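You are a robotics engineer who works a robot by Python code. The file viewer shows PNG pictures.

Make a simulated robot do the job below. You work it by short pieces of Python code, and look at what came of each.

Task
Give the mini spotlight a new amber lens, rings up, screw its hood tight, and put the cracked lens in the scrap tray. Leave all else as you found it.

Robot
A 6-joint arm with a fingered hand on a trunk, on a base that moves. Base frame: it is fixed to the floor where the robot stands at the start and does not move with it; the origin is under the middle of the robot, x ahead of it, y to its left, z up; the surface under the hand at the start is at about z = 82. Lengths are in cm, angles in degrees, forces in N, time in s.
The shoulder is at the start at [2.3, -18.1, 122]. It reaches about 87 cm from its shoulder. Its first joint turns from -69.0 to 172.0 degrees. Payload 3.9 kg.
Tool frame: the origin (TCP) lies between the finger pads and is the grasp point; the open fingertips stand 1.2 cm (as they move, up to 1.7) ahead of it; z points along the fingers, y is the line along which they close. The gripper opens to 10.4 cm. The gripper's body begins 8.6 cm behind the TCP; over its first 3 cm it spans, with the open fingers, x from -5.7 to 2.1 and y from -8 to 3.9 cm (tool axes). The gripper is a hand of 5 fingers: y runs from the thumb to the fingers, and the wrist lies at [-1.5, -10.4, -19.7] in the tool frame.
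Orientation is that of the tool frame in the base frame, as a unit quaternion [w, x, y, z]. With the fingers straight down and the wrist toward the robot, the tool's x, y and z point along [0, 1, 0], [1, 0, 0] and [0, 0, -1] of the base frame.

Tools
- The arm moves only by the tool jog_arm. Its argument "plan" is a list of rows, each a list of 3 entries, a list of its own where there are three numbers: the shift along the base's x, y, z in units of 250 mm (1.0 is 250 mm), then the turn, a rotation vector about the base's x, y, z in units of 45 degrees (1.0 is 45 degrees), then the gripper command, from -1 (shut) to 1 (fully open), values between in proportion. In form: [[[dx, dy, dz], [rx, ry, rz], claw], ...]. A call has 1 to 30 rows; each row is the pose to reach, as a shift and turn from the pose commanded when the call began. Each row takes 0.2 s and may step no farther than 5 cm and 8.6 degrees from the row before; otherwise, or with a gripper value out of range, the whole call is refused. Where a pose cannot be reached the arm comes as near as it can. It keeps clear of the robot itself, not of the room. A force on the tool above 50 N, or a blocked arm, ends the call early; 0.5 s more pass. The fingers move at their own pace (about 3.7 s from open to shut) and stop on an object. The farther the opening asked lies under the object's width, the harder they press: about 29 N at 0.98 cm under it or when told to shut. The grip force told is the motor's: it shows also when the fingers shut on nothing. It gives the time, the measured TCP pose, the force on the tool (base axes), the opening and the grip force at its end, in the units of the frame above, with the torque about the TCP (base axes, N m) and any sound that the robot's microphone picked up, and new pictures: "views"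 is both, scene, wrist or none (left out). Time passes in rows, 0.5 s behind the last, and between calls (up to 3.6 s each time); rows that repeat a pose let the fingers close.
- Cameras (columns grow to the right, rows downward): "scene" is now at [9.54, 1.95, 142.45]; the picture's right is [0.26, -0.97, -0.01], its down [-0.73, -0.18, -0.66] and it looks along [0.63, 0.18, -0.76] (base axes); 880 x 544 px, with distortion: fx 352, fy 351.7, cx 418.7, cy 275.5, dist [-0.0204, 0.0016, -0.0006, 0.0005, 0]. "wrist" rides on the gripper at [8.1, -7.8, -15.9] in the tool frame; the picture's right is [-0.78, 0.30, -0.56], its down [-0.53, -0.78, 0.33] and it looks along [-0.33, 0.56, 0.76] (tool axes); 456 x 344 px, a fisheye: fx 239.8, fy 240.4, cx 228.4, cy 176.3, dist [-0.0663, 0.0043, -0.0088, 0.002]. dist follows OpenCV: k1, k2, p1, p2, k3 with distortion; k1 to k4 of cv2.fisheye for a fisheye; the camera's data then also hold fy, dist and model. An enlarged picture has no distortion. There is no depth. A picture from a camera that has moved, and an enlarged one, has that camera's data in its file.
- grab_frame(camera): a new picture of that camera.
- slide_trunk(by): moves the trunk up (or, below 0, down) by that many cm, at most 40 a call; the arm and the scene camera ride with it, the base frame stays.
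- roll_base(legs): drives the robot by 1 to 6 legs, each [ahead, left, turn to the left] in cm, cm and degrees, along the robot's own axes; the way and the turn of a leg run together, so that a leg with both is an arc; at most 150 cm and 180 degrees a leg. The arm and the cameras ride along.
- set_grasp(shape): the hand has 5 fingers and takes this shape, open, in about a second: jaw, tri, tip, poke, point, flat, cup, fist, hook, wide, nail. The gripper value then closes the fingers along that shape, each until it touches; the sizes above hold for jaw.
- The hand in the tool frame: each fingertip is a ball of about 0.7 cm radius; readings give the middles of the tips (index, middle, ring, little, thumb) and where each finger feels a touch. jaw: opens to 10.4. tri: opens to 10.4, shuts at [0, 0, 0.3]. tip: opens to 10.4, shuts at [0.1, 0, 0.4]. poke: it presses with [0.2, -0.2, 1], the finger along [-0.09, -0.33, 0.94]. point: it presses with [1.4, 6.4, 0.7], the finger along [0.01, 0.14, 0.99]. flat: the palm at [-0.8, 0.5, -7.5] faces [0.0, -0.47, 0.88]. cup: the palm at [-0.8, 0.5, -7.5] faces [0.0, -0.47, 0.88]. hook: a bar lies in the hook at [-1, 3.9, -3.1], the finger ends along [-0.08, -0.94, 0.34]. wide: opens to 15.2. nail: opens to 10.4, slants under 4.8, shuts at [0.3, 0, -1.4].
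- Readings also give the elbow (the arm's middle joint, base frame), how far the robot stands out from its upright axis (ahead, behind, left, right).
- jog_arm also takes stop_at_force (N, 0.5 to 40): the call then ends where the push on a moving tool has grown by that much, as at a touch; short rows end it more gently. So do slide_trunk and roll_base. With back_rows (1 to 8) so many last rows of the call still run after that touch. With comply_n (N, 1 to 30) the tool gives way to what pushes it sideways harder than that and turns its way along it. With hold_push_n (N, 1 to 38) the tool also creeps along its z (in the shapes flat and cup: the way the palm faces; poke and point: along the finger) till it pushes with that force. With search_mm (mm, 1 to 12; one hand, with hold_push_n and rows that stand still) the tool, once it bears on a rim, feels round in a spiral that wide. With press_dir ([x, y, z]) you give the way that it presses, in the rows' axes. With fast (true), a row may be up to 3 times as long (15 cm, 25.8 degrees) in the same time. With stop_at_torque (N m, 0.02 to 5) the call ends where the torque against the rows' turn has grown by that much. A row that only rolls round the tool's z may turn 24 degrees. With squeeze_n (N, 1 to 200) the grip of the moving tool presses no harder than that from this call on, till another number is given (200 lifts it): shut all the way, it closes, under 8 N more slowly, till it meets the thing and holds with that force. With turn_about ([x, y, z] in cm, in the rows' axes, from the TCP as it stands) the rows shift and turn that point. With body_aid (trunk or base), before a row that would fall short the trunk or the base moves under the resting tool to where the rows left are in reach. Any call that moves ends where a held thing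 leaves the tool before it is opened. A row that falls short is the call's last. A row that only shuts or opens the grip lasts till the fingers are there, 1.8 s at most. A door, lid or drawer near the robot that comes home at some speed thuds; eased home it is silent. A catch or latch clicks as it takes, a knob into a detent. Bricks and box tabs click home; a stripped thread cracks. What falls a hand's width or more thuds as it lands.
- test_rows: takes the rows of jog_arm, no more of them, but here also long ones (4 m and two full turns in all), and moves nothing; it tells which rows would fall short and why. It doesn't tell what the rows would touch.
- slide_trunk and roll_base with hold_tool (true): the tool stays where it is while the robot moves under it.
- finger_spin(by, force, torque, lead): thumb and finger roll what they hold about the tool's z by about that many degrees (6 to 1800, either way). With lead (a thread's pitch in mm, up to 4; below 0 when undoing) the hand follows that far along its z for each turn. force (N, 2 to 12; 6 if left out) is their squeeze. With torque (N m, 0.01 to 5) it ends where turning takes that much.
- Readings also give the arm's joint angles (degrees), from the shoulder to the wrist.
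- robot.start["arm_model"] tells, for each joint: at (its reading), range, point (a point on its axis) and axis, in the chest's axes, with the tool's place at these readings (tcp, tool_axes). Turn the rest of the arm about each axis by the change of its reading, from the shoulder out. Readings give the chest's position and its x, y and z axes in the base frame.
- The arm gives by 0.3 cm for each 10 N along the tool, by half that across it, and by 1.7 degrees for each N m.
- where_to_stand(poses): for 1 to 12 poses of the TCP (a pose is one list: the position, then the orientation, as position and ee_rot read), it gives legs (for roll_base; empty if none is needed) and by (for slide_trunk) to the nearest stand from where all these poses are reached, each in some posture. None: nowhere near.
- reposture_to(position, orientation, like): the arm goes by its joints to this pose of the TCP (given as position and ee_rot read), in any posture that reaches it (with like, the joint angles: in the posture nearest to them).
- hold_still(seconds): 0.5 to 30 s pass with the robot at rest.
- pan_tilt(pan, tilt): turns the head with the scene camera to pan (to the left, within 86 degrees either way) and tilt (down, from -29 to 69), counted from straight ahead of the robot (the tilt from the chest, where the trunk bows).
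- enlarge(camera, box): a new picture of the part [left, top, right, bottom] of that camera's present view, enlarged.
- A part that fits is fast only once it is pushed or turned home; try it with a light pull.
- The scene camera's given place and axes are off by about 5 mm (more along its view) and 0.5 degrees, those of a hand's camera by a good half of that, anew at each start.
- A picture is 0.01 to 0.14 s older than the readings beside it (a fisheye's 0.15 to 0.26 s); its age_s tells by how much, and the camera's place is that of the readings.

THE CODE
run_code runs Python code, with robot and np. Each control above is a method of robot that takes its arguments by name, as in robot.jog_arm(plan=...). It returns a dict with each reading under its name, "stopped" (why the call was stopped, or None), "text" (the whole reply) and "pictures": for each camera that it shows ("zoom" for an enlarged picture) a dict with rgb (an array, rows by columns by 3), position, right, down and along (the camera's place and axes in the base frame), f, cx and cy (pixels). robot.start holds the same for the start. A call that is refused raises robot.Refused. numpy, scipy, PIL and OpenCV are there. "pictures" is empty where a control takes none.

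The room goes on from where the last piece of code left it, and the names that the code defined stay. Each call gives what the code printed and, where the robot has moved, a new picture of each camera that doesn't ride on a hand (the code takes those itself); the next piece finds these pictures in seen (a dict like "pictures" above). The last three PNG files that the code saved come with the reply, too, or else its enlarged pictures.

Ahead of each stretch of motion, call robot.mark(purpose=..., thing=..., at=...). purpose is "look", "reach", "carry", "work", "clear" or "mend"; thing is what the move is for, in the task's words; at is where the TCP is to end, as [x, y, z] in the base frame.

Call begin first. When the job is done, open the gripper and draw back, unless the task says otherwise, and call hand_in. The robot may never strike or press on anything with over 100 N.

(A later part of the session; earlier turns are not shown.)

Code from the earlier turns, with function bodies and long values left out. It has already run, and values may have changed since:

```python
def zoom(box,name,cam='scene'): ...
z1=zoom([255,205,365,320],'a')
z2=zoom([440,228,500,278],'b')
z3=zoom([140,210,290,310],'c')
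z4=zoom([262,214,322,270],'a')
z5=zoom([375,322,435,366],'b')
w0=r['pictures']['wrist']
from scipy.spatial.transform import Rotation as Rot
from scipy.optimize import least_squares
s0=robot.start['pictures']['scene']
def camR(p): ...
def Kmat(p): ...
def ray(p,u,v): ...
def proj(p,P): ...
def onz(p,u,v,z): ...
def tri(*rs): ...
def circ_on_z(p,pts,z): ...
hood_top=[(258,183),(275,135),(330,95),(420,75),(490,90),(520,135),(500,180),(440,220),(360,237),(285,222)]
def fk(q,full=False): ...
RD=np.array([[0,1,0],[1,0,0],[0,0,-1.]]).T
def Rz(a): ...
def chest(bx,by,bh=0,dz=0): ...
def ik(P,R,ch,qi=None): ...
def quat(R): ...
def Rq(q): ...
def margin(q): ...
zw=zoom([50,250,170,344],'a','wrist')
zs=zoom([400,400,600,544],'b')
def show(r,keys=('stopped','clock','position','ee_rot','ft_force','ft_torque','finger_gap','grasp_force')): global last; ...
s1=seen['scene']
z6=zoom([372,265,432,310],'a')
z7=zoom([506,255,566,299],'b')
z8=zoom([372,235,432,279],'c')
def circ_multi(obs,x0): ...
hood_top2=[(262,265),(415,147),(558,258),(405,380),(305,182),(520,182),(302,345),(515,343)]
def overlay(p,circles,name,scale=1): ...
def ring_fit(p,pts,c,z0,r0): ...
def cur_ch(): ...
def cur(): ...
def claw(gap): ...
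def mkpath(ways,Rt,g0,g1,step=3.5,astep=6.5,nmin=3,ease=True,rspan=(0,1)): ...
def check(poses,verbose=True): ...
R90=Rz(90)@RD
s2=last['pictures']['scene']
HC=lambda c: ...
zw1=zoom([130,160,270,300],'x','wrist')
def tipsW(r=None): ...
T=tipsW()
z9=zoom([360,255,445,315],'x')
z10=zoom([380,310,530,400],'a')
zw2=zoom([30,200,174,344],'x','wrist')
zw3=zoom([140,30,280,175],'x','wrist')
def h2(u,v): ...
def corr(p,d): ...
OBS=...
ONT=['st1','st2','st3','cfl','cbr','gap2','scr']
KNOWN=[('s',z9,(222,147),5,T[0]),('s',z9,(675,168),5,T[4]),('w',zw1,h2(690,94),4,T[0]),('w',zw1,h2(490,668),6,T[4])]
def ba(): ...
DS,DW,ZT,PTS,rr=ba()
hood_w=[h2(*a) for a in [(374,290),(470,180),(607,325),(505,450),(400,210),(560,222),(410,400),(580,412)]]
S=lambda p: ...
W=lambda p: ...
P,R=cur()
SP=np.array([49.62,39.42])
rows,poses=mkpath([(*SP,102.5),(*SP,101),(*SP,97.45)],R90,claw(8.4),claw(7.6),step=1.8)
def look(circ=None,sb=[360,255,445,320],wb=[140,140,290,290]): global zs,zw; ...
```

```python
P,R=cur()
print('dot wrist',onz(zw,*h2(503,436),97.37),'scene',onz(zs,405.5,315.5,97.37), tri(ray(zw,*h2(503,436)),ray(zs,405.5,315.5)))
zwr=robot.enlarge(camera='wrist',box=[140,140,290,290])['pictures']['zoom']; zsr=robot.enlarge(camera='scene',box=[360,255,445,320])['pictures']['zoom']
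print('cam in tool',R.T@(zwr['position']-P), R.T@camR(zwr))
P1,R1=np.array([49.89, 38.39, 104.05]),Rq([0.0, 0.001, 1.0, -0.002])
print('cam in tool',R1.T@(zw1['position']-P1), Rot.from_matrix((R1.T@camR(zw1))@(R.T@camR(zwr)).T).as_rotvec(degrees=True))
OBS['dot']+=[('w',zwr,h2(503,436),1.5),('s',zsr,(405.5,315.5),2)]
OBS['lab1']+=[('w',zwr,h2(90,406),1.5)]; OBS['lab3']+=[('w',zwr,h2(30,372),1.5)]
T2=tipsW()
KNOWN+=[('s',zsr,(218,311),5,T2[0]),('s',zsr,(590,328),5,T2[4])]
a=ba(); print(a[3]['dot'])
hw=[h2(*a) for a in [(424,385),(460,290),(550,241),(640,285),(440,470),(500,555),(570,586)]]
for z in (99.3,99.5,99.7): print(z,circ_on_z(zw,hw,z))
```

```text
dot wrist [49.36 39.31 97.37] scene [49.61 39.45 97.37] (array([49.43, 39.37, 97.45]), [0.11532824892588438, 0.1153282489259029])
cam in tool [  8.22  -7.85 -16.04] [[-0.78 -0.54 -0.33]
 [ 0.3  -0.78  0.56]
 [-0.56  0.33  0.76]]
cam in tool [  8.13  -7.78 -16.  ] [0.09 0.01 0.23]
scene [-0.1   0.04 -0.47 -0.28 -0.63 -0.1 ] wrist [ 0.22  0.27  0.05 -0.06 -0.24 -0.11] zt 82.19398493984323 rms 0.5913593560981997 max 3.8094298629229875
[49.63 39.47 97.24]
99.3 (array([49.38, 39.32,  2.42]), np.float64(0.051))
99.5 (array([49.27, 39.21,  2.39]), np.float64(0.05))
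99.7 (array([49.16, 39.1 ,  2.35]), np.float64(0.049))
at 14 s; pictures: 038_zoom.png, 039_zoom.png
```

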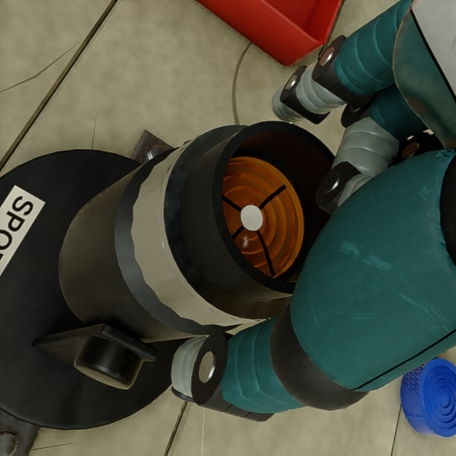

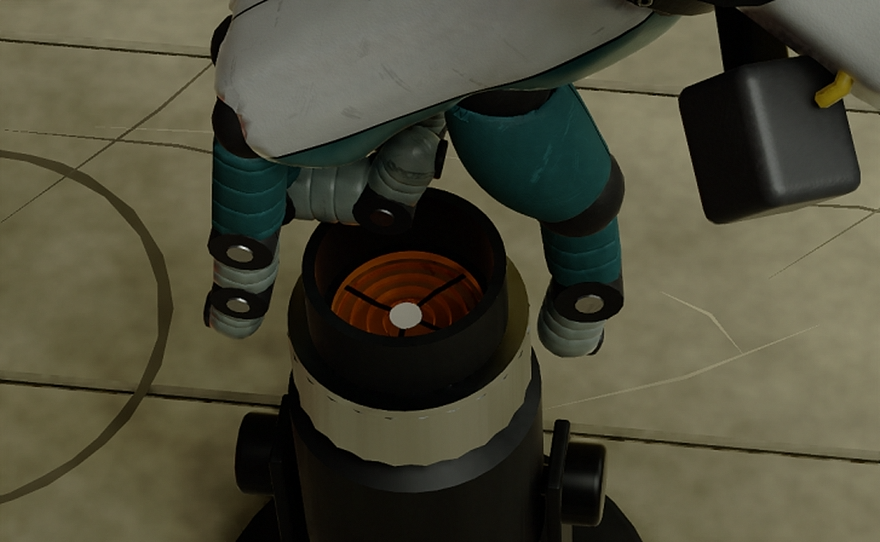

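```python
OBS['dot']=OBS['dot'][:3]; OBS['lab1']=OBS['lab1'][:3]; OBS['lab3']=OBS['lab3'][:3]; KNOWN=KNOWN[:4]
def row(d=(0,0,0),r=(0,0,0),g=-1): return [[float(x)/25 for x in d],[float(x)/45 for x in r],float(g)]
def show(r):
    global last
    last=r
    skip=('elbow','trunk travel','robot x','stands out','chest','head pan','joint angles')
    print('\n'.join(l for l in r['text'].split('\n') if not l.startswith(skip)))
show(robot.jog_arm(plan=[row((-.08,-.08,0))]*4,squeeze_n=10))
look(HC(SP))
```

```text
clock: 15.8
position: [49.61, 39.43, 97.47]
ee_rot: [-0.001, -0.002, 1.0, 0.003]
ft_force: [0.0, -0.7, -0.1]
mean force: [0.32, -0.3, 0.0]
ft_torque: [0.01, 0.01, 0.01]
finger_gap: 7.83
grasp_force: 4.2
shape: tip
fingertips: [[-0.01, 4.55, 0.61], [-0.87, -0.37, -4.67], [-2.55, -0.71, -5.57], [-3.55, -0.87, -6.19], [0.02, -3.68, 0.33]]
touch: [-, -, -, -, [0.22, -3.04, 0.32]]
joints allow a turn about the tool's z of: [140.0, -50.0]
tips [[49.6, 43.98, 96.89], [49.6, 35.75, 97.12]]
at 16 s; pictures: scene, a.png, b.png
```

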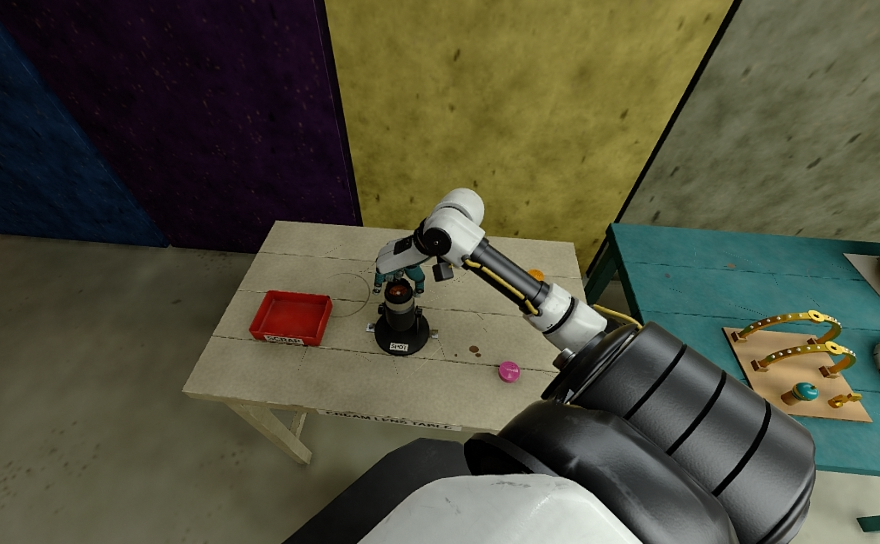

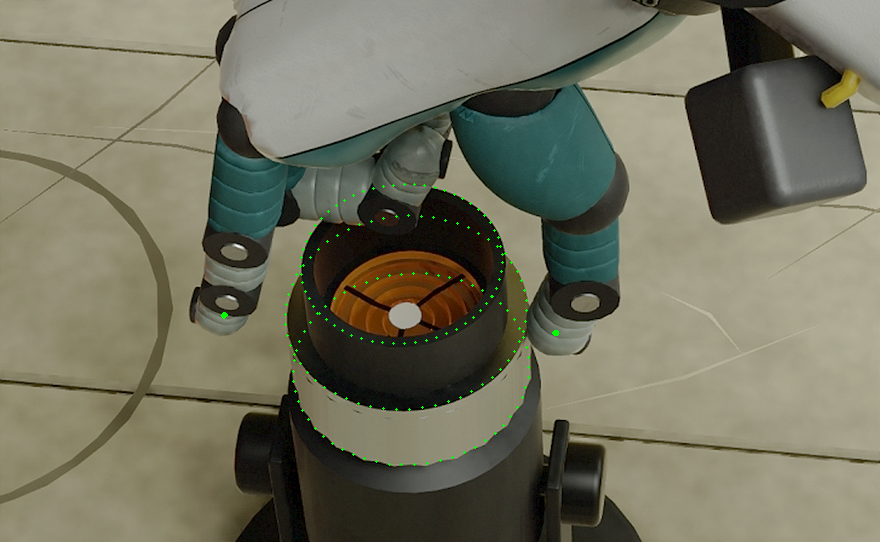

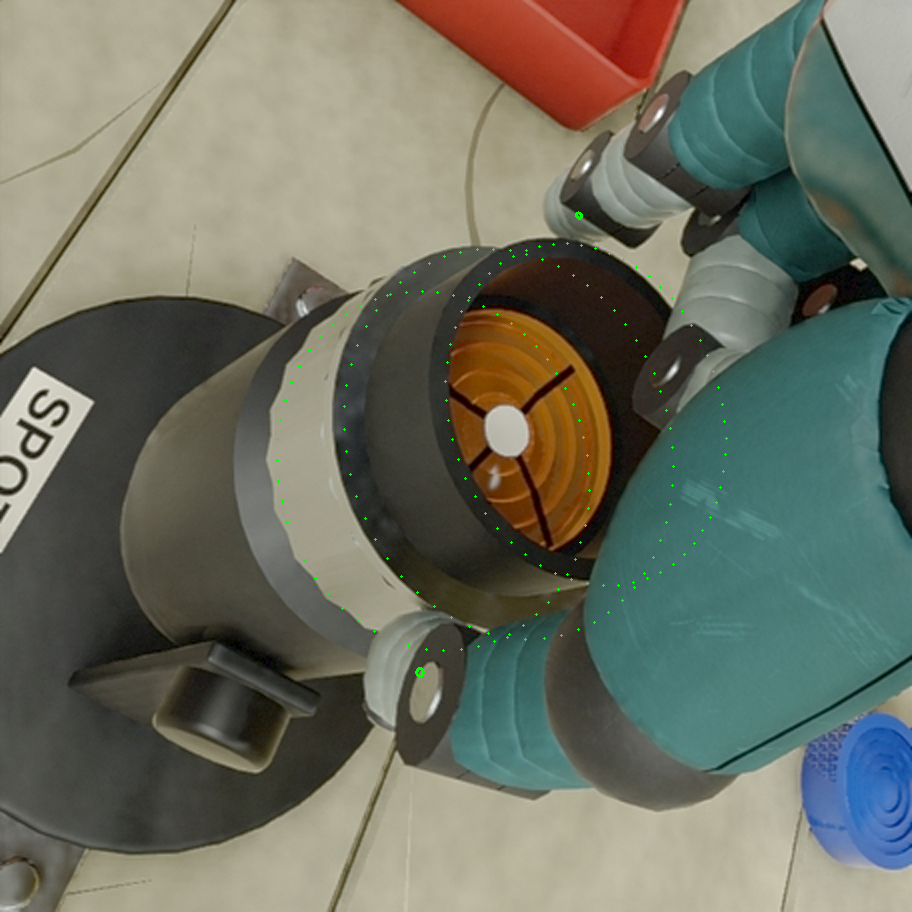

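```python
print(robot.test_rows(plan=[row()])['text'])
look(HC(SP))
```

```text
every row is in reach
fingertips at the last pose, as now bent (base frame): [[49.4, 43.3, 96.8], [50.4, 39.0, 102.6], [52.0, 38.7, 103.4], [53.1, 38.6, 104.0], [49.6, 36.1, 97.1]]
tips [[49.6, 43.98, 96.89], [49.6, 35.75, 97.12]]
at 16 s; pictures: scene, a.png, b.png
```

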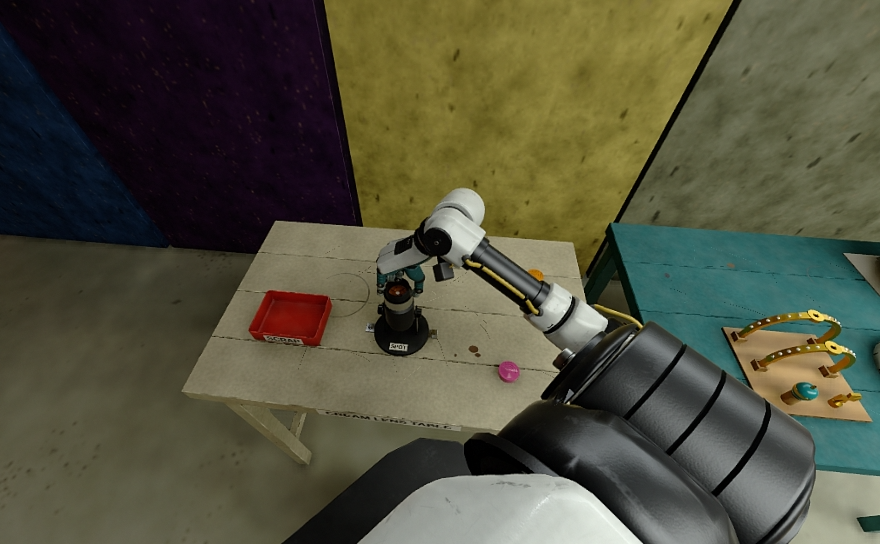

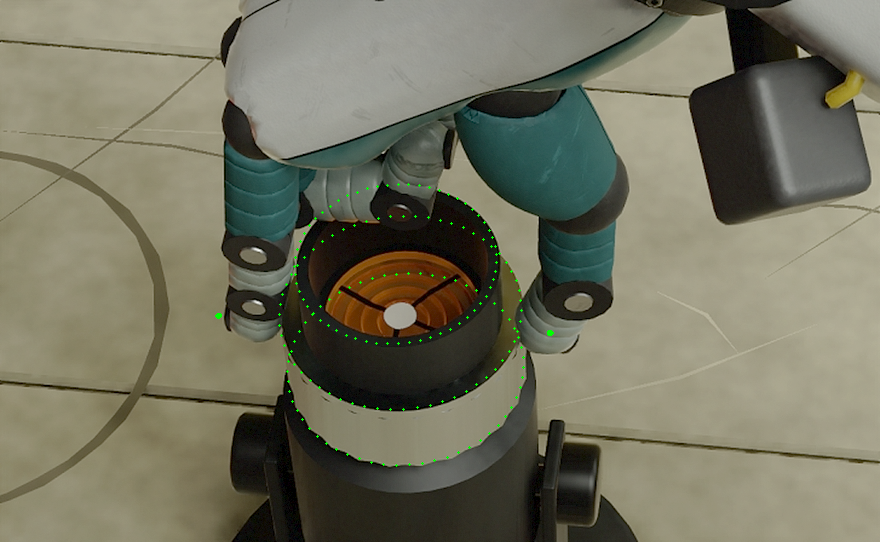

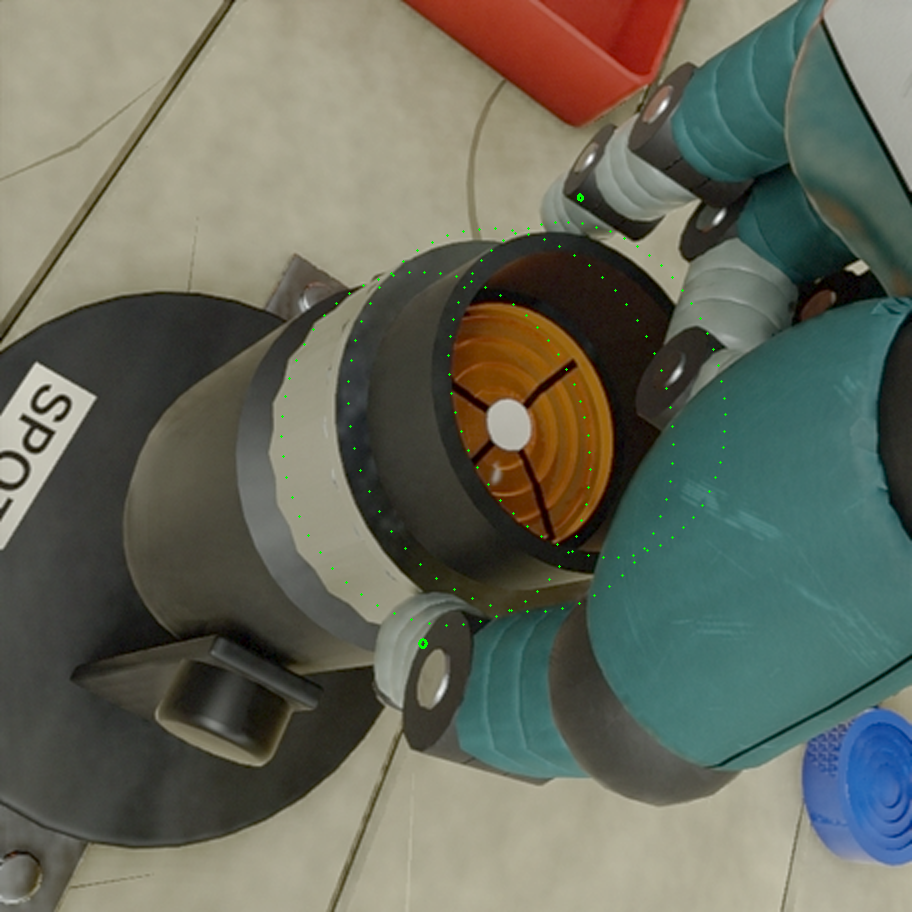

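```python
show(robot.hold_still(seconds=0.5))
look(HC(SP))
```

```text
clock: 16.9
position: [49.59, 39.35, 97.38]
ee_rot: [-0.001, -0.003, 1.0, 0.003]
ft_force: [0.2, -3.3, 0.2]
mean force: [0.2, -4.55, 0.12]
ft_torque: [0.01, 0.0, 0.01]
finger_gap: 7.35
grasp_force: 10.1
shape: tip
fingertips: [[0.17, 3.71, 0.71], [-0.85, -0.39, -5.64], [-2.49, -0.71, -6.23], [-3.57, -0.72, -6.9], [0.01, -3.36, 0.36]]
touch: [[-0.06, 3.01, 0.14], -, -, -, [-0.03, -2.72, 0.33]]
tips [[49.4, 43.06, 96.69], [49.6, 35.99, 97.0]]
at 17 s; pictures: scene, a.png, b.png
```

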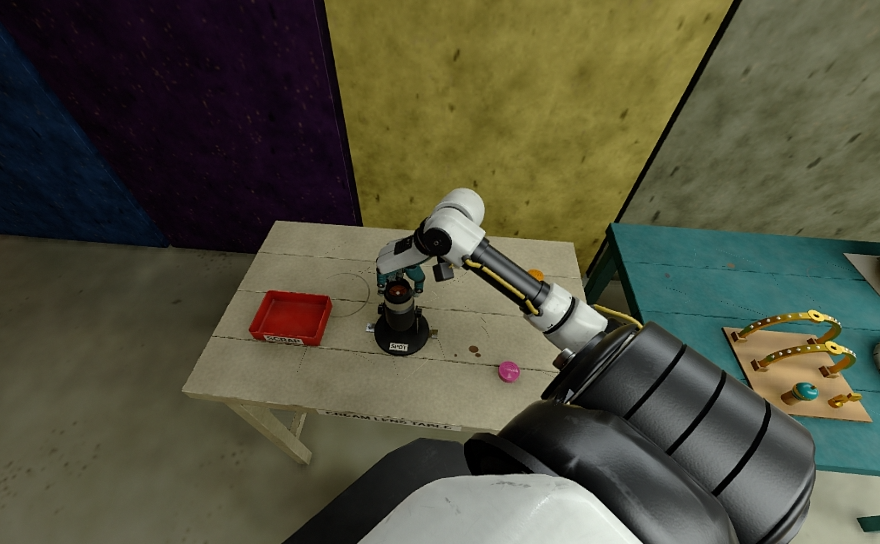

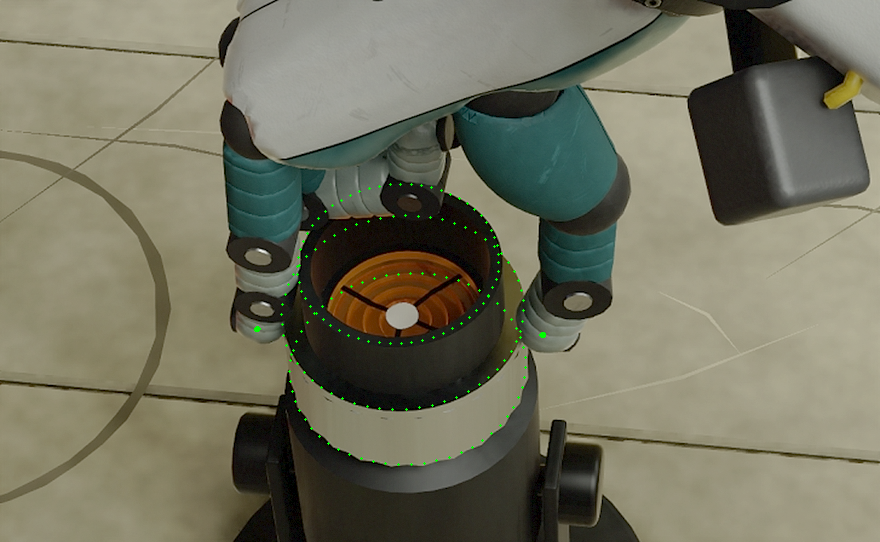

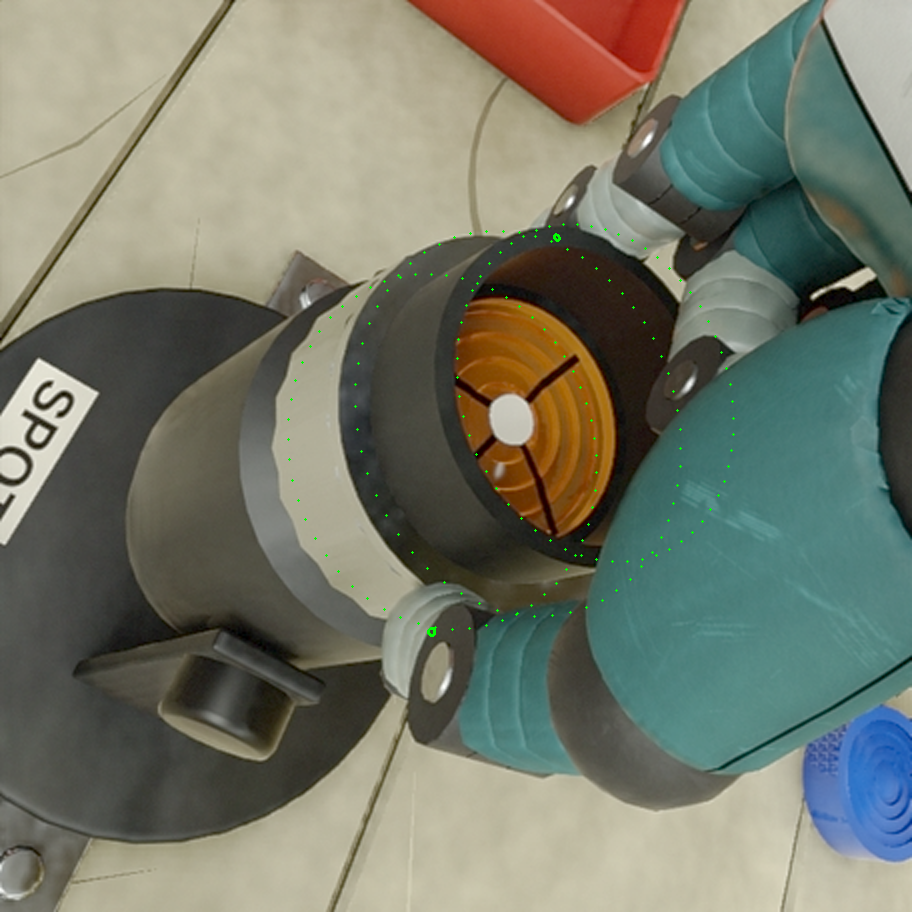

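```python
robot.mark(purpose='work',thing='hood of the mini spotlight',at=[49.6,39.45,98.0])
show(robot.finger_spin(by=-90,force=10,torque=1.0,lead=-2))
look(HC(SP))
```

```text
clock: 30.5
position: [49.76, 39.37, 97.56]
ee_rot: [0.003, -0.257, 0.967, 0.004]
ft_force: [-0.4, -0.2, 0.1]
mean force: [-0.53, 0.0, -0.14]
ft_torque: [-0.01, -0.03, 0.0]
finger_gap: 9.43
grasp_force: 0.0
shape: tip
fingertips: [[0.16, 4.82, 0.59], [-0.93, -0.31, -4.7], [-2.57, -0.71, -5.53], [-3.68, -0.76, -6.3], [0.02, -5.31, 0.24]]
fingers rolled: -90.0
strokes: 2
tips [[47.23, 43.48, 97.0], [52.38, 34.75, 97.29]]
at 30 s; pictures: scene, a.png, b.png
```

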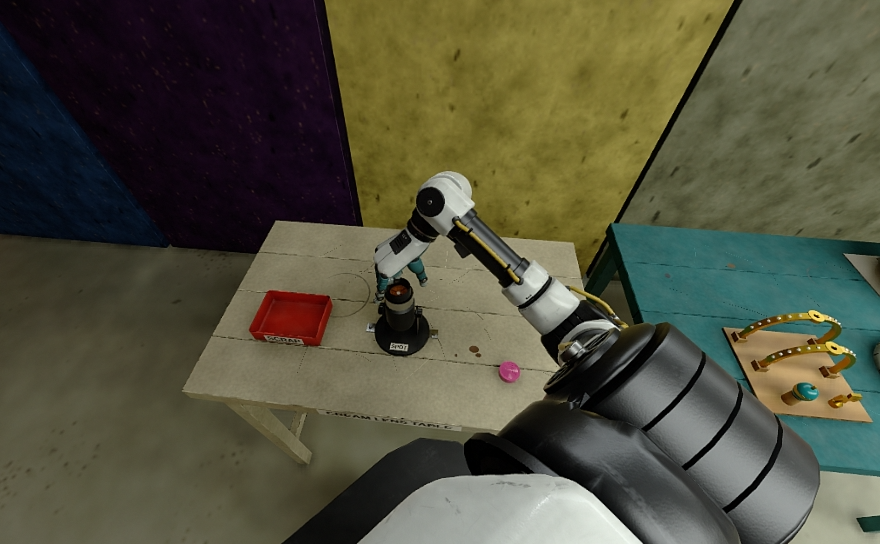

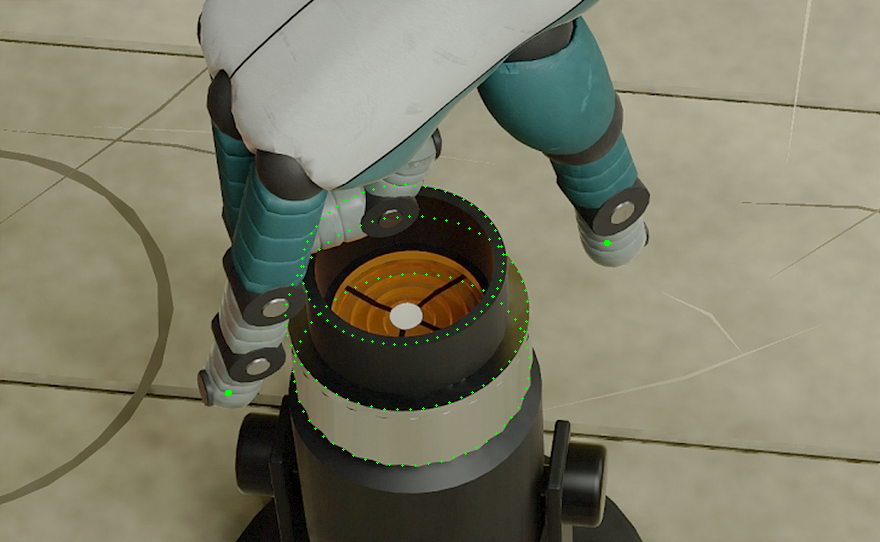

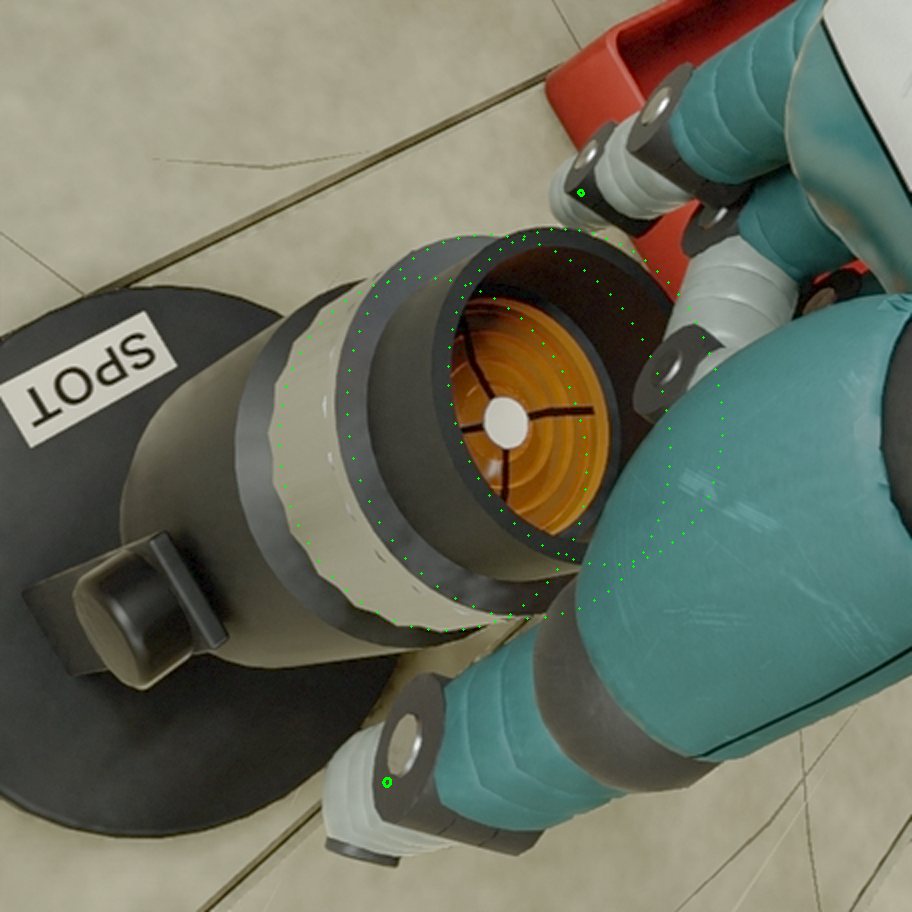

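```python
P,R=cur()
for nm,uv in [('dip',(668,367)),('pip',(709,217))]:
    o,d=ray(zw,*h2(*uv)); o=R.T@(o-P); d=R.T@d
    for x in (-0.2,0): print(nm,o+d*(x-o[0])/d[0])
zz=S(zoom([378,272,420,305],'c'))
overlay(zz,HC(SP),'c')
poses=[(np.array([49.58,39.5,97.3]),Rz(y)@RD) for y in range(120,-50,-15)]
check(poses)
print(robot.test_rows(plan=[row((-.18,.13,-.25),(0,0,-a)) for a in range(15,166,15)])['text'])
```

```text
dip [-0.2   0.32 -3.2 ]
dip [ 0.    0.12 -3.51]
pip [-0.2   2.96 -3.14]
pip [ 0.    2.69 -3.45]
[49.6 39.5 97.3] [ 12.  37.   0. 107.  73. -96. -54.] 0.0 18.8 [ 34.  10. 109.]
[49.6 39.5 97.3] [  6.  40.   0. 113.  69. -86. -40.] 0.0 29.1 [ 33.   8. 109.]
[49.6 39.5 97.3] [  1.  40.   0. 118.  59. -79. -24.] 0.0 25.7 [ 31.   6. 109.]
[49.6 39.5 97.3] [ -2.  36.   0. 122.  46. -78.  -9.] 0.0 21.6 [ 29.   6. 107.]
[49.6 39.5 97.3] [ -3.  29.   0. 125.  31. -81.   3.] 0.0 19.3 [ 26.   8. 105.]
[49.6 39.5 97.3] [ -2.  20.   0. 125.  15. -85.  11.] 0.0 18.8 [ 23.  12. 103.]
[49.6 39.5 97.3] [  0.  10.   0. 124.  -1. -89.  18.] 0.0 20.2 [ 20.  17. 102.]
[49.6 39.5 97.3] [  3.   2.   0. 121. -16. -91.  26.] 0.0 23.3 [ 18.  21. 101.]
[49.6 39.5 97.3] [  5.  -3.   0. 116. -28. -93.  36.] 0.0 19.7 [ 16.  24. 102.]
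[49.6 39.5 97.3] [  8.  -7.   0. 111. -38. -96.  47.] 0.0 16.3 [ 16.  27. 102.]
[49.6 39.5 97.3] [  12.   -8.    0.  105.  -45. -102.   60.] 0.0 13.5 [ 17.  29. 103.]
[49.6 39.5 97.3] [  16.   -8.    0.   99.  -48. -109.   73.] 0.0 6.4 [ 18.  30. 103.]
would fall short: row 9, 10, 11 (row 9: the arm would meet the robot's body; short by 0.0 cm and 13.0 degrees; another posture of the arm reaches the last pose; with body_aid the robot looks for a place from which the rows are in reach)
fingertips at the last pose, as now bent (base frame): [[53.0, 36.1, 96.9], [48.6, 39.1, 102.1], [47.2, 38.2, 103.0], [46.4, 37.5, 103.7], [45.8, 43.2, 97.0]]
at 30 s; pictures: scene, c.png
```

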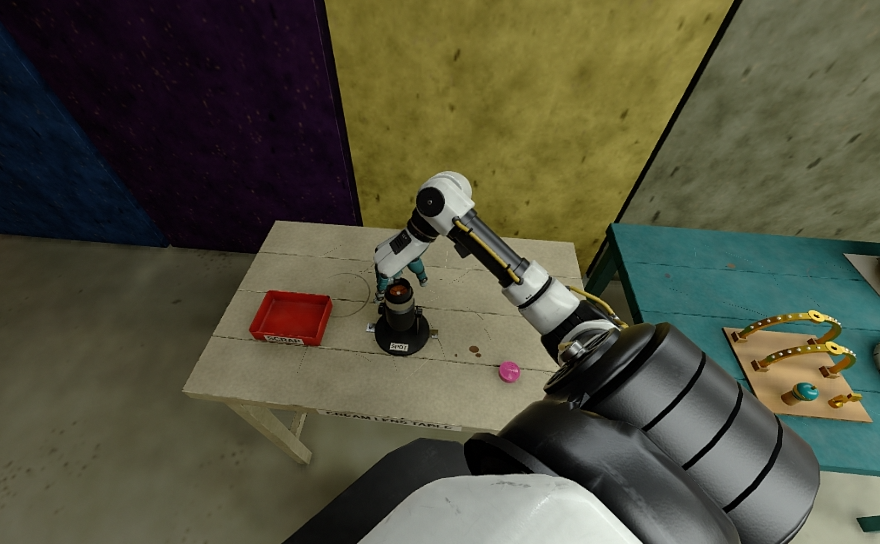

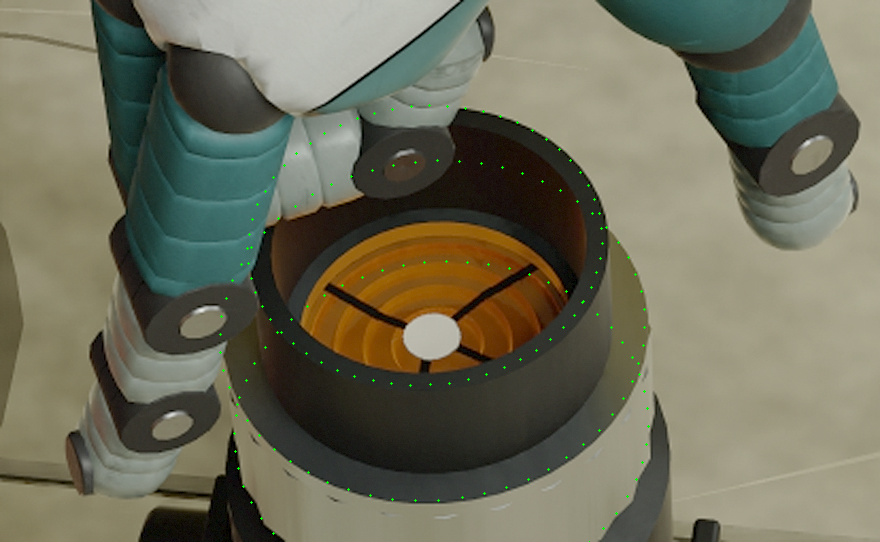

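```python
AXP=np.array([49.58,39.5])
def yaw():
    R=cur()[1]@RD.T; return np.degrees(np.arctan2(R[1,0],R[0,0]))
def sweep(to,d,g0,g1,astep=20):
    a=to-yaw(); n=int(np.ceil(abs(a)/astep*1.2))
    u=np.arange(1,n+1)/n; k=0.17; vm=1/(1-k)
    u=np.where(u<k,vm*u*u/(2*k),np.where(u>1-k,1-vm*(1-u)**2/(2*k),vm*(u-k/2)))
    return [row(np.array(d)*s,(0,0,a*s),g0+(g1-g0)*s) for s in u]
P,R=cur()
show(robot.jog_arm(plan=sweep(6,np.r_[AXP,97.3]-P,claw(9),claw(7.8))))
show(robot.jog_arm(plan=[row()],squeeze_n=14))
```

```text
clock: 32.6
position: [49.6, 39.32, 97.39]
ee_rot: [0.003, 0.669, 0.744, 0.001]
ft_force: [-1.1, 0.4, -0.7]
ft_torque: [0.02, -0.05, 0.02]
finger_gap: 8.28
grasp_force: 0.1
shape: tip
fingertips: [[-0.04, 4.59, 0.45], [-0.93, -0.31, -4.7], [-2.49, -0.7, -5.55], [-3.69, -0.71, -6.24], [-0.09, -4.64, 0.38]]
joints allow a turn about the tool's z of: [60.0, -140.0]
clock: 35.9
position: [49.59, 39.33, 97.35]
ee_rot: [0.004, 0.669, 0.744, 0.001]
ft_force: [-0.1, -1.5, -0.6]
mean force: [0.09, -0.19, -0.06]
ft_torque: [-0.03, -0.04, 0.01]
finger_gap: 5.18
grasp_force: 14.3
shape: tip
fingertips: [[0.13, 3.32, 0.37], [-0.92, -0.42, -5.25], [-2.5, -0.67, -5.99], [-3.48, -0.77, -6.75], [-0.02, -3.3, 0.41]]
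touch: [[0.1, 2.92, 0.44], -, -, -, [-0.03, -2.87, 0.27]]
joints allow a turn about the tool's z of: [60.0, -140.0]
at 36 s; pictures: scene
```

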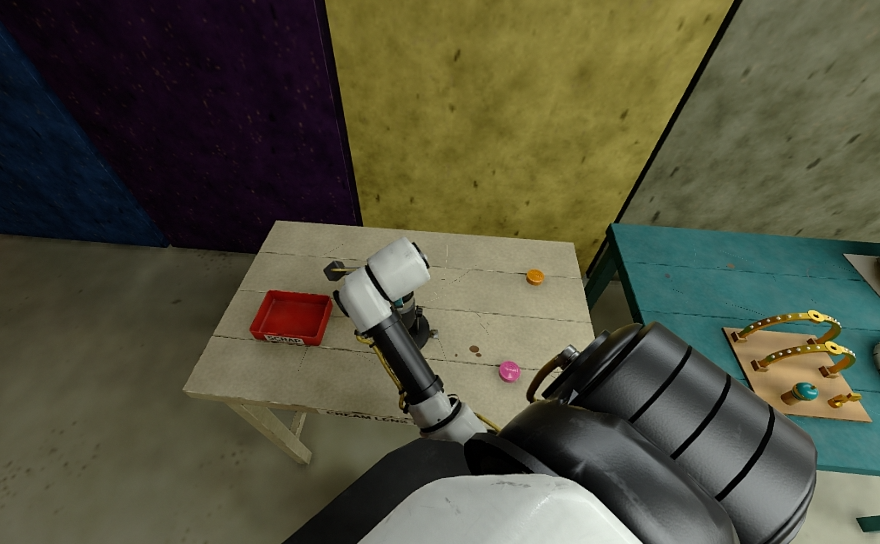

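```python
show(robot.jog_arm(plan=sweep(130,(0,0.05,0.09),-1,-1,astep=14),stop_at_torque=0.8))
look(HC(SP))
```

```text
clock: 38.6
position: [49.49, 39.51, 97.41]
ee_rot: [0.003, -0.342, 0.94, 0.006]
ft_force: [1.0, 0.9, -0.7]
ft_torque: [-0.02, 0.01, -0.03]
finger_gap: 5.12
grasp_force: 14.3
shape: tip
fingertips: [[0.13, 3.32, 0.37], [-0.86, -0.24, -5.96], [-2.44, -0.53, -6.41], [-3.68, -0.52, -7.02], [0.14, -3.4, 0.29]]
touch: [[0.14, 2.89, 0.4], -, -, -, [0.15, -2.92, 0.26]]
joints allow a turn about the tool's z of: [180.0, -10.0]
tips [[47.26, 41.97, 97.07], [51.57, 36.82, 97.09]]
at 39 s; pictures: scene, a.png, b.png
```

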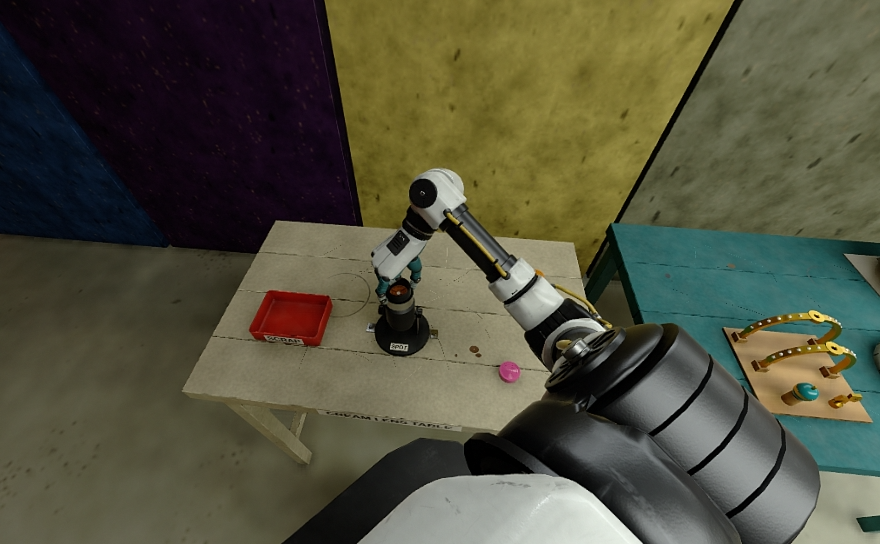

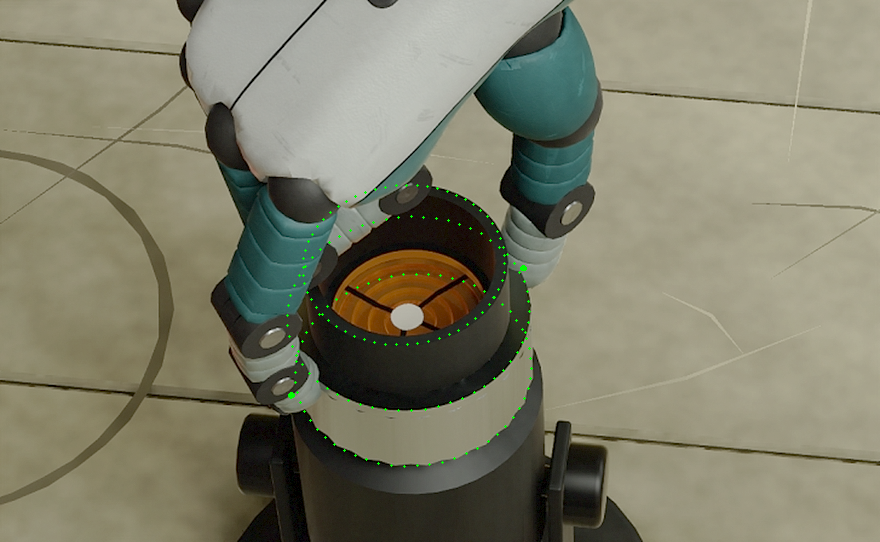

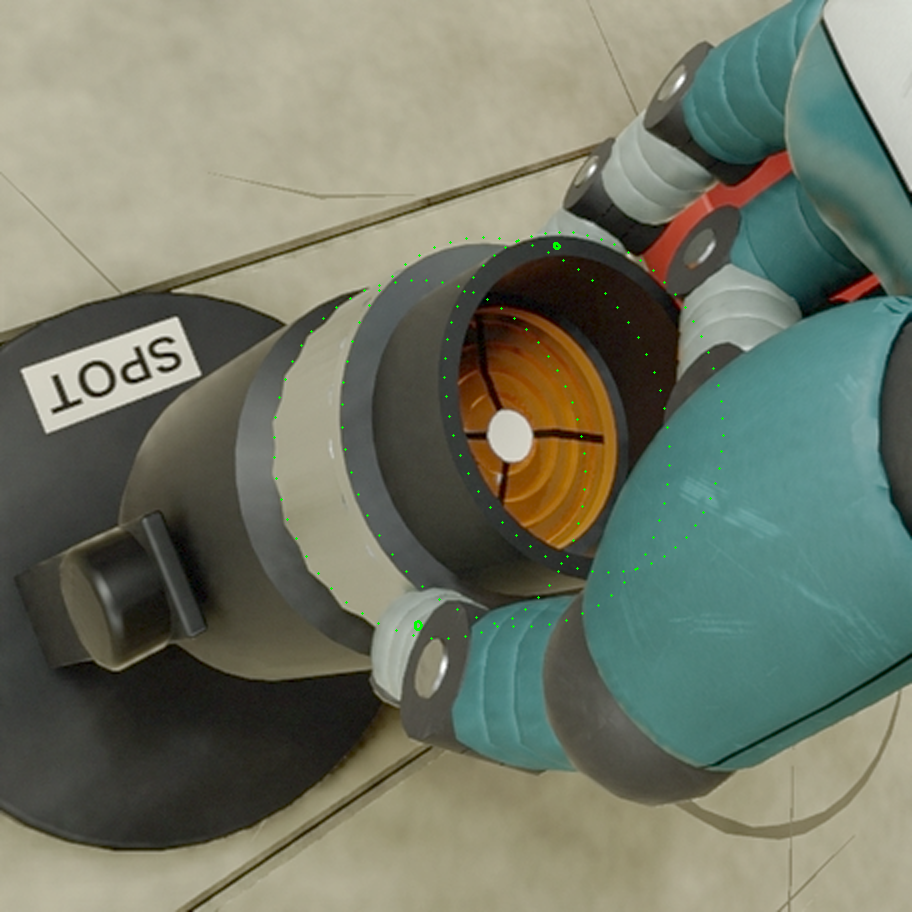

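```python
def lipgap():
    z=robot.enlarge(camera='scene',box=[378,272,420,305])['pictures']['zoom']; im=z['rgb'].astype(float)
    u0,v0=proj(S(z),[*SP,97.37])[0].astype(int)
    sub=im[v0-45:v0+45,u0-45:u0+45]; m=(sub[...,2]>0.6*sub[...,0])&(sub[...,2]>80)
    vv,uu=np.nonzero(m); vc=vv.mean()+v0-45; uc=int(uu.mean()+u0-45)
    col=(im[:,uc-4:uc+12,0]-im[:,uc-4:uc+12,2]).mean(1)
    top=[v for v in range(int(vc)-170,int(vc)) if col[v]>30][0]
    return round((vc-top)/z['f']*71/0.6,3)
print('lip',lipgap())
def regrip(y0,z):
    P,R=cur()
    show(robot.jog_arm(plan=[row(g=claw(7.6))]))
    P,R=cur()
    show(robot.jog_arm(plan=sweep(y0,np.r_[AXP,z]-P,claw(7.6),claw(7.6))))
    show(robot.jog_arm(plan=[row()]))
AXP=np.array([49.58,39.42])
regrip(6,97.33)
show(robot.jog_arm(plan=sweep(130,(0,0.05,0.27),-1,-1,astep=16),stop_at_torque=0.8))
print('lip',lipgap())
look(HC(SP))
```

```text
lip 2.701
clock: 39.9
position: [49.49, 39.47, 97.45]
ee_rot: [0.003, -0.341, 0.94, 0.005]
ft_force: [1.2, 0.2, -0.7]
mean force: [0.22, 0.23, -0.3]
ft_torque: [-0.03, 0.01, -0.03]
finger_gap: 8.01
grasp_force: 0.1
shape: tip
fingertips: [[0.02, 4.52, 0.42], [-0.89, -0.41, -4.77], [-2.49, -0.74, -5.57], [-3.57, -0.79, -6.28], [-0.04, -4.65, 0.23]]
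joints allow a turn about the tool's z of: [180.0, -10.0]
clock: 42.0
position: [49.55, 39.6, 97.32]
ee_rot: [0.002, 0.669, 0.743, 0.002]
ft_force: [-0.5, 0.5, 0.3]
ft_torque: [-0.01, -0.02, 0.0]
finger_gap: 8.02
grasp_force: 0.0
shape: tip
fingertips: [[0.02, 4.52, 0.42], [-0.87, -0.43, -4.63], [-2.49, -0.73, -5.52], [-3.56, -0.89, -6.23], [-0.04, -4.65, 0.23]]
joints allow a turn about the tool's z of: [60.0, -140.0]
clock: 44.1
position: [49.55, 39.63, 97.27]
ee_rot: [0.002, 0.668, 0.744, 0.002]
ft_force: [1.2, 1.0, -0.4]
mean force: [0.19, -0.02, -0.13]
ft_torque: [0.03, -0.05, 0.01]
finger_gap: 5.23
grasp_force: 14.4
shape: tip
fingertips: [[0.02, 3.26, 0.41], [-0.95, -0.33, -5.28], [-2.48, -0.72, -6.04], [-3.67, -0.7, -6.66], [0.0, -3.51, 0.29]]
touch: [[-0.01, 2.91, 0.45], -, -, -, [0.02, -3.0, 0.31]]
joints allow a turn about the tool's z of: [60.0, -140.0]
clock: 46.5
position: [49.5, 39.56, 97.21]
ee_rot: [0.0, -0.341, 0.94, 0.004]
ft_force: [-1.2, 0.6, -1.2]
ft_torque: [-0.01, -0.05, -0.03]
finger_gap: 5.17
grasp_force: 14.3
shape: tip
fingertips: [[0.02, 3.26, 0.41], [-0.93, -0.25, -5.88], [-2.44, -0.39, -6.66], [-3.76, -0.61, -6.96], [0.0, -3.39, 0.28]]
touch: [[-0.01, 2.88, 0.4], -, -, -, [0.11, -2.84, 0.24]]
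joints allow a turn about the tool's z of: [180.0, -10.0]
lip 2.778
tips [[47.39, 42.05, 96.82], [51.67, 36.96, 96.9]]
at 47 s; pictures: scene, a.png, b.png
```

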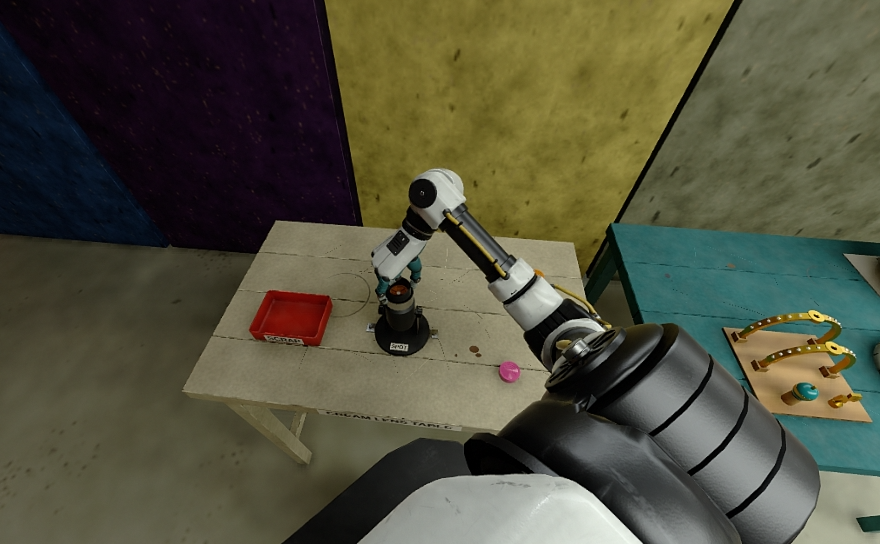

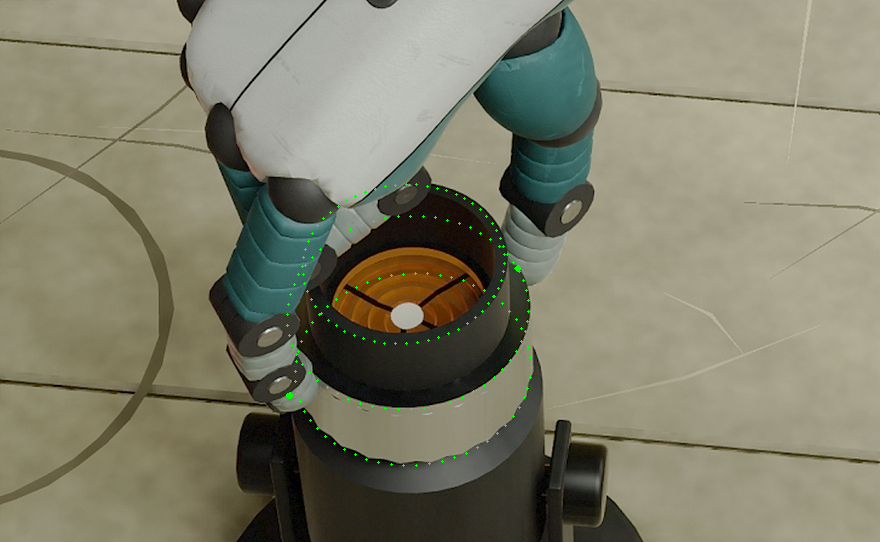

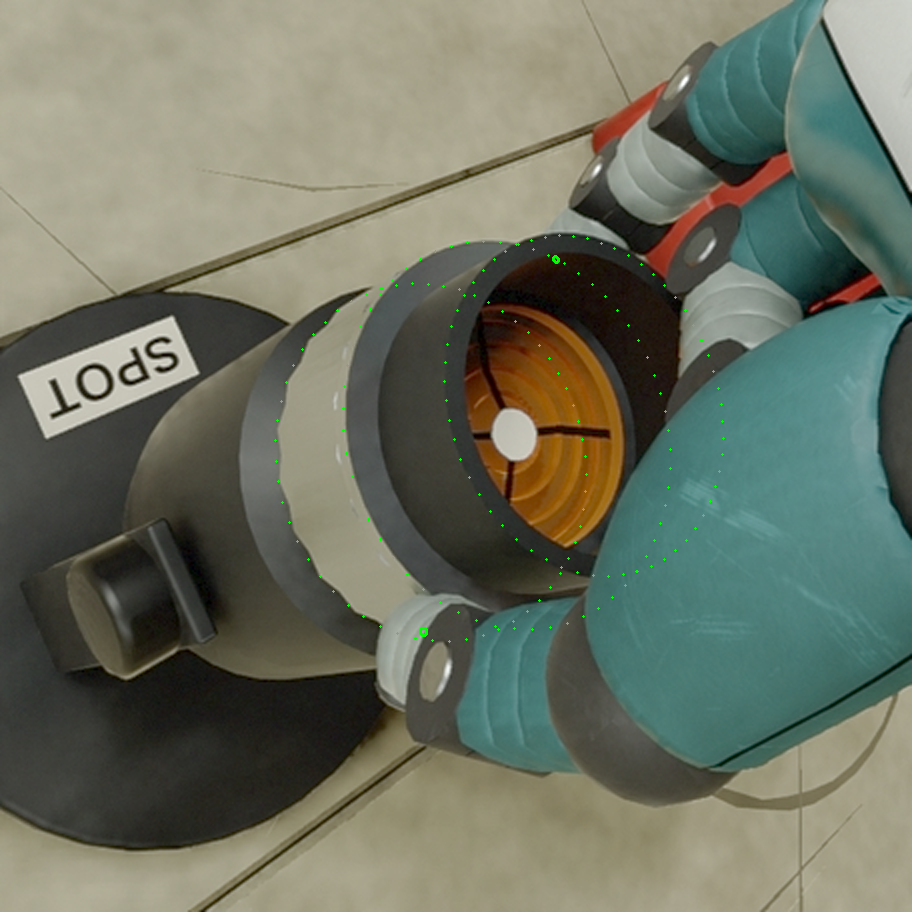

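```python
def brief(r):
    global last
    last=r
    ex={k:v for k,v in r.items() if k in('stopped','sound','sounds','heard','mean force') and v is not None}
    print(r['clock'],r['position'],'yaw %.1f'%yaw(),'F',r['ft_force'],'T',r['ft_torque'],'gap',r['finger_gap'],r['grasp_force'],r.get('touch'),ex)
    known=('clock','position','ee_rot','ft_','mean force','finger_gap','grasp_force','shape','fingertips','touch','joint','elbow','trunk travel','robot x','stands out','chest','head pan')
    for l in r['text'].split('\n'):
        if not l.startswith(known): print('  !!',l)
def turn(a,d,g0,g1,astep=20): return sweep(yaw()+a,d,g0,g1,astep)
total=90+124+124
lp=2.778
for i in range(3):
    brief(robot.jog_arm(plan=[row(g=claw(7.6))]))
    brief(robot.jog_arm(plan=turn(-124,(0,-0.07,-0.22),claw(7.6),claw(7.6))))
    brief(robot.jog_arm(plan=[row()]))
    if last['finger_gap']>5.8 or last['finger_gap']<4.7: print('odd grip'); break
    brief(robot.jog_arm(plan=turn(124,(0,0.05,0.3),-1,-1,astep=16),stop_at_torque=0.8)); total+=124
    l2=lipgap(); print('total',total,'lip',l2)
    d=l2-lp; lp=l2
    if d>0.17 or last['stopped']: break
look(HC(SP))
```

```text
47.9 [49.74, 39.54, 97.61] yaw 129.9 F [-0.3, -0.5, -0.2] T [0.02, 0.02, -0.01] gap 7.86 0.0 None {'mean force': [-0.53, -0.01, -1.31]}
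50.2 [49.6, 39.41, 97.34] yaw 5.8 F [1.1, 0.4, 0.3] T [-0.01, -0.01, 0.04] gap 7.86 0.0 None {}
52.3 [49.6, 39.44, 97.3] yaw 6.0 F [2.1, -0.9, -0.3] T [-0.03, 0.01, -0.01] gap 5.16 14.5 [[0.05, 2.78, 0.4], None, None, None, [0.04, -3.01, 0.25]] {'mean force': [0.64, 0.01, 0.14]}
54.8 [49.6, 39.51, 97.39] yaw 129.9 F [-2.0, 1.1, -2.0] T [-0.02, 0.01, -0.03] gap 5.09 14.6 [[-0.01, 2.88, 0.42], None, None, None, [-0.19, -2.81, 0.33]] {}
total 462 lip 2.845
56.2 [49.55, 39.38, 97.65] yaw 129.9 F [0.4, 0.3, 0.1] T [-0.01, -0.03, 0.01] gap 7.82 0.1 None {'mean force': [-0.42, 0.31, -1.29]}
58.3 [49.56, 39.34, 97.6] yaw 5.7 F [0.2, -1.3, -0.2] T [0.01, 0.05, 0.02] gap 7.82 0.1 None {}
60.3 [49.53, 39.35, 97.56] yaw 5.8 F [0.8, -0.2, 0.5] T [0.0, 0.04, -0.02] gap 5.24 13.7 [[0.14, 2.86, 0.41], None, None, None, [0.13, -3.03, 0.28]] {'mean force': [-0.02, -0.13, -0.11]}
62.7 [49.66, 39.53, 97.62] yaw 129.7 F [-1.5, 1.8, -3.1] T [-0.03, -0.04, -0.03] gap 5.17 13.7 [[0.12, 2.96, 0.36], None, None, None, [0.01, -2.92, 0.32]] {}
total 586 lip 2.91
64.0 [49.58, 39.46, 97.67] yaw 129.7 F [-0.1, -0.4, 0.6] T [0.04, -0.03, -0.05] gap 7.83 0.0 None {'mean force': [-0.21, 0.81, -1.19]}
66.4 [49.58, 39.42, 97.58] yaw 5.9 F [-0.3, 0.2, 0.1] T [0.01, 0.0, 0.01] gap 7.83 0.0 None {}
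68.3 [49.58, 39.42, 97.53] yaw 5.9 F [1.3, -0.6, -0.8] T [0.05, 0.03, 0.01] gap 5.09 14.3 [[0.01, 2.78, 0.43], None, None, None, [-0.02, -2.93, 0.31]] {'mean force': [0.02, 0.11, -0.23]}
70.9 [49.61, 39.28, 97.73] yaw 129.6 F [-0.6, 1.9, -3.6] T [-0.05, -0.05, -0.07] gap 5.09 13.8 [[-0.05, 2.95, 0.36], None, None, None, [-0.02, -2.85, 0.3]] {}
total 710 lip 2.983
tips [[47.49, 41.8, 97.31], [51.71, 36.63, 97.46]]
at 71 s; pictures: scene, a.png, b.png
```

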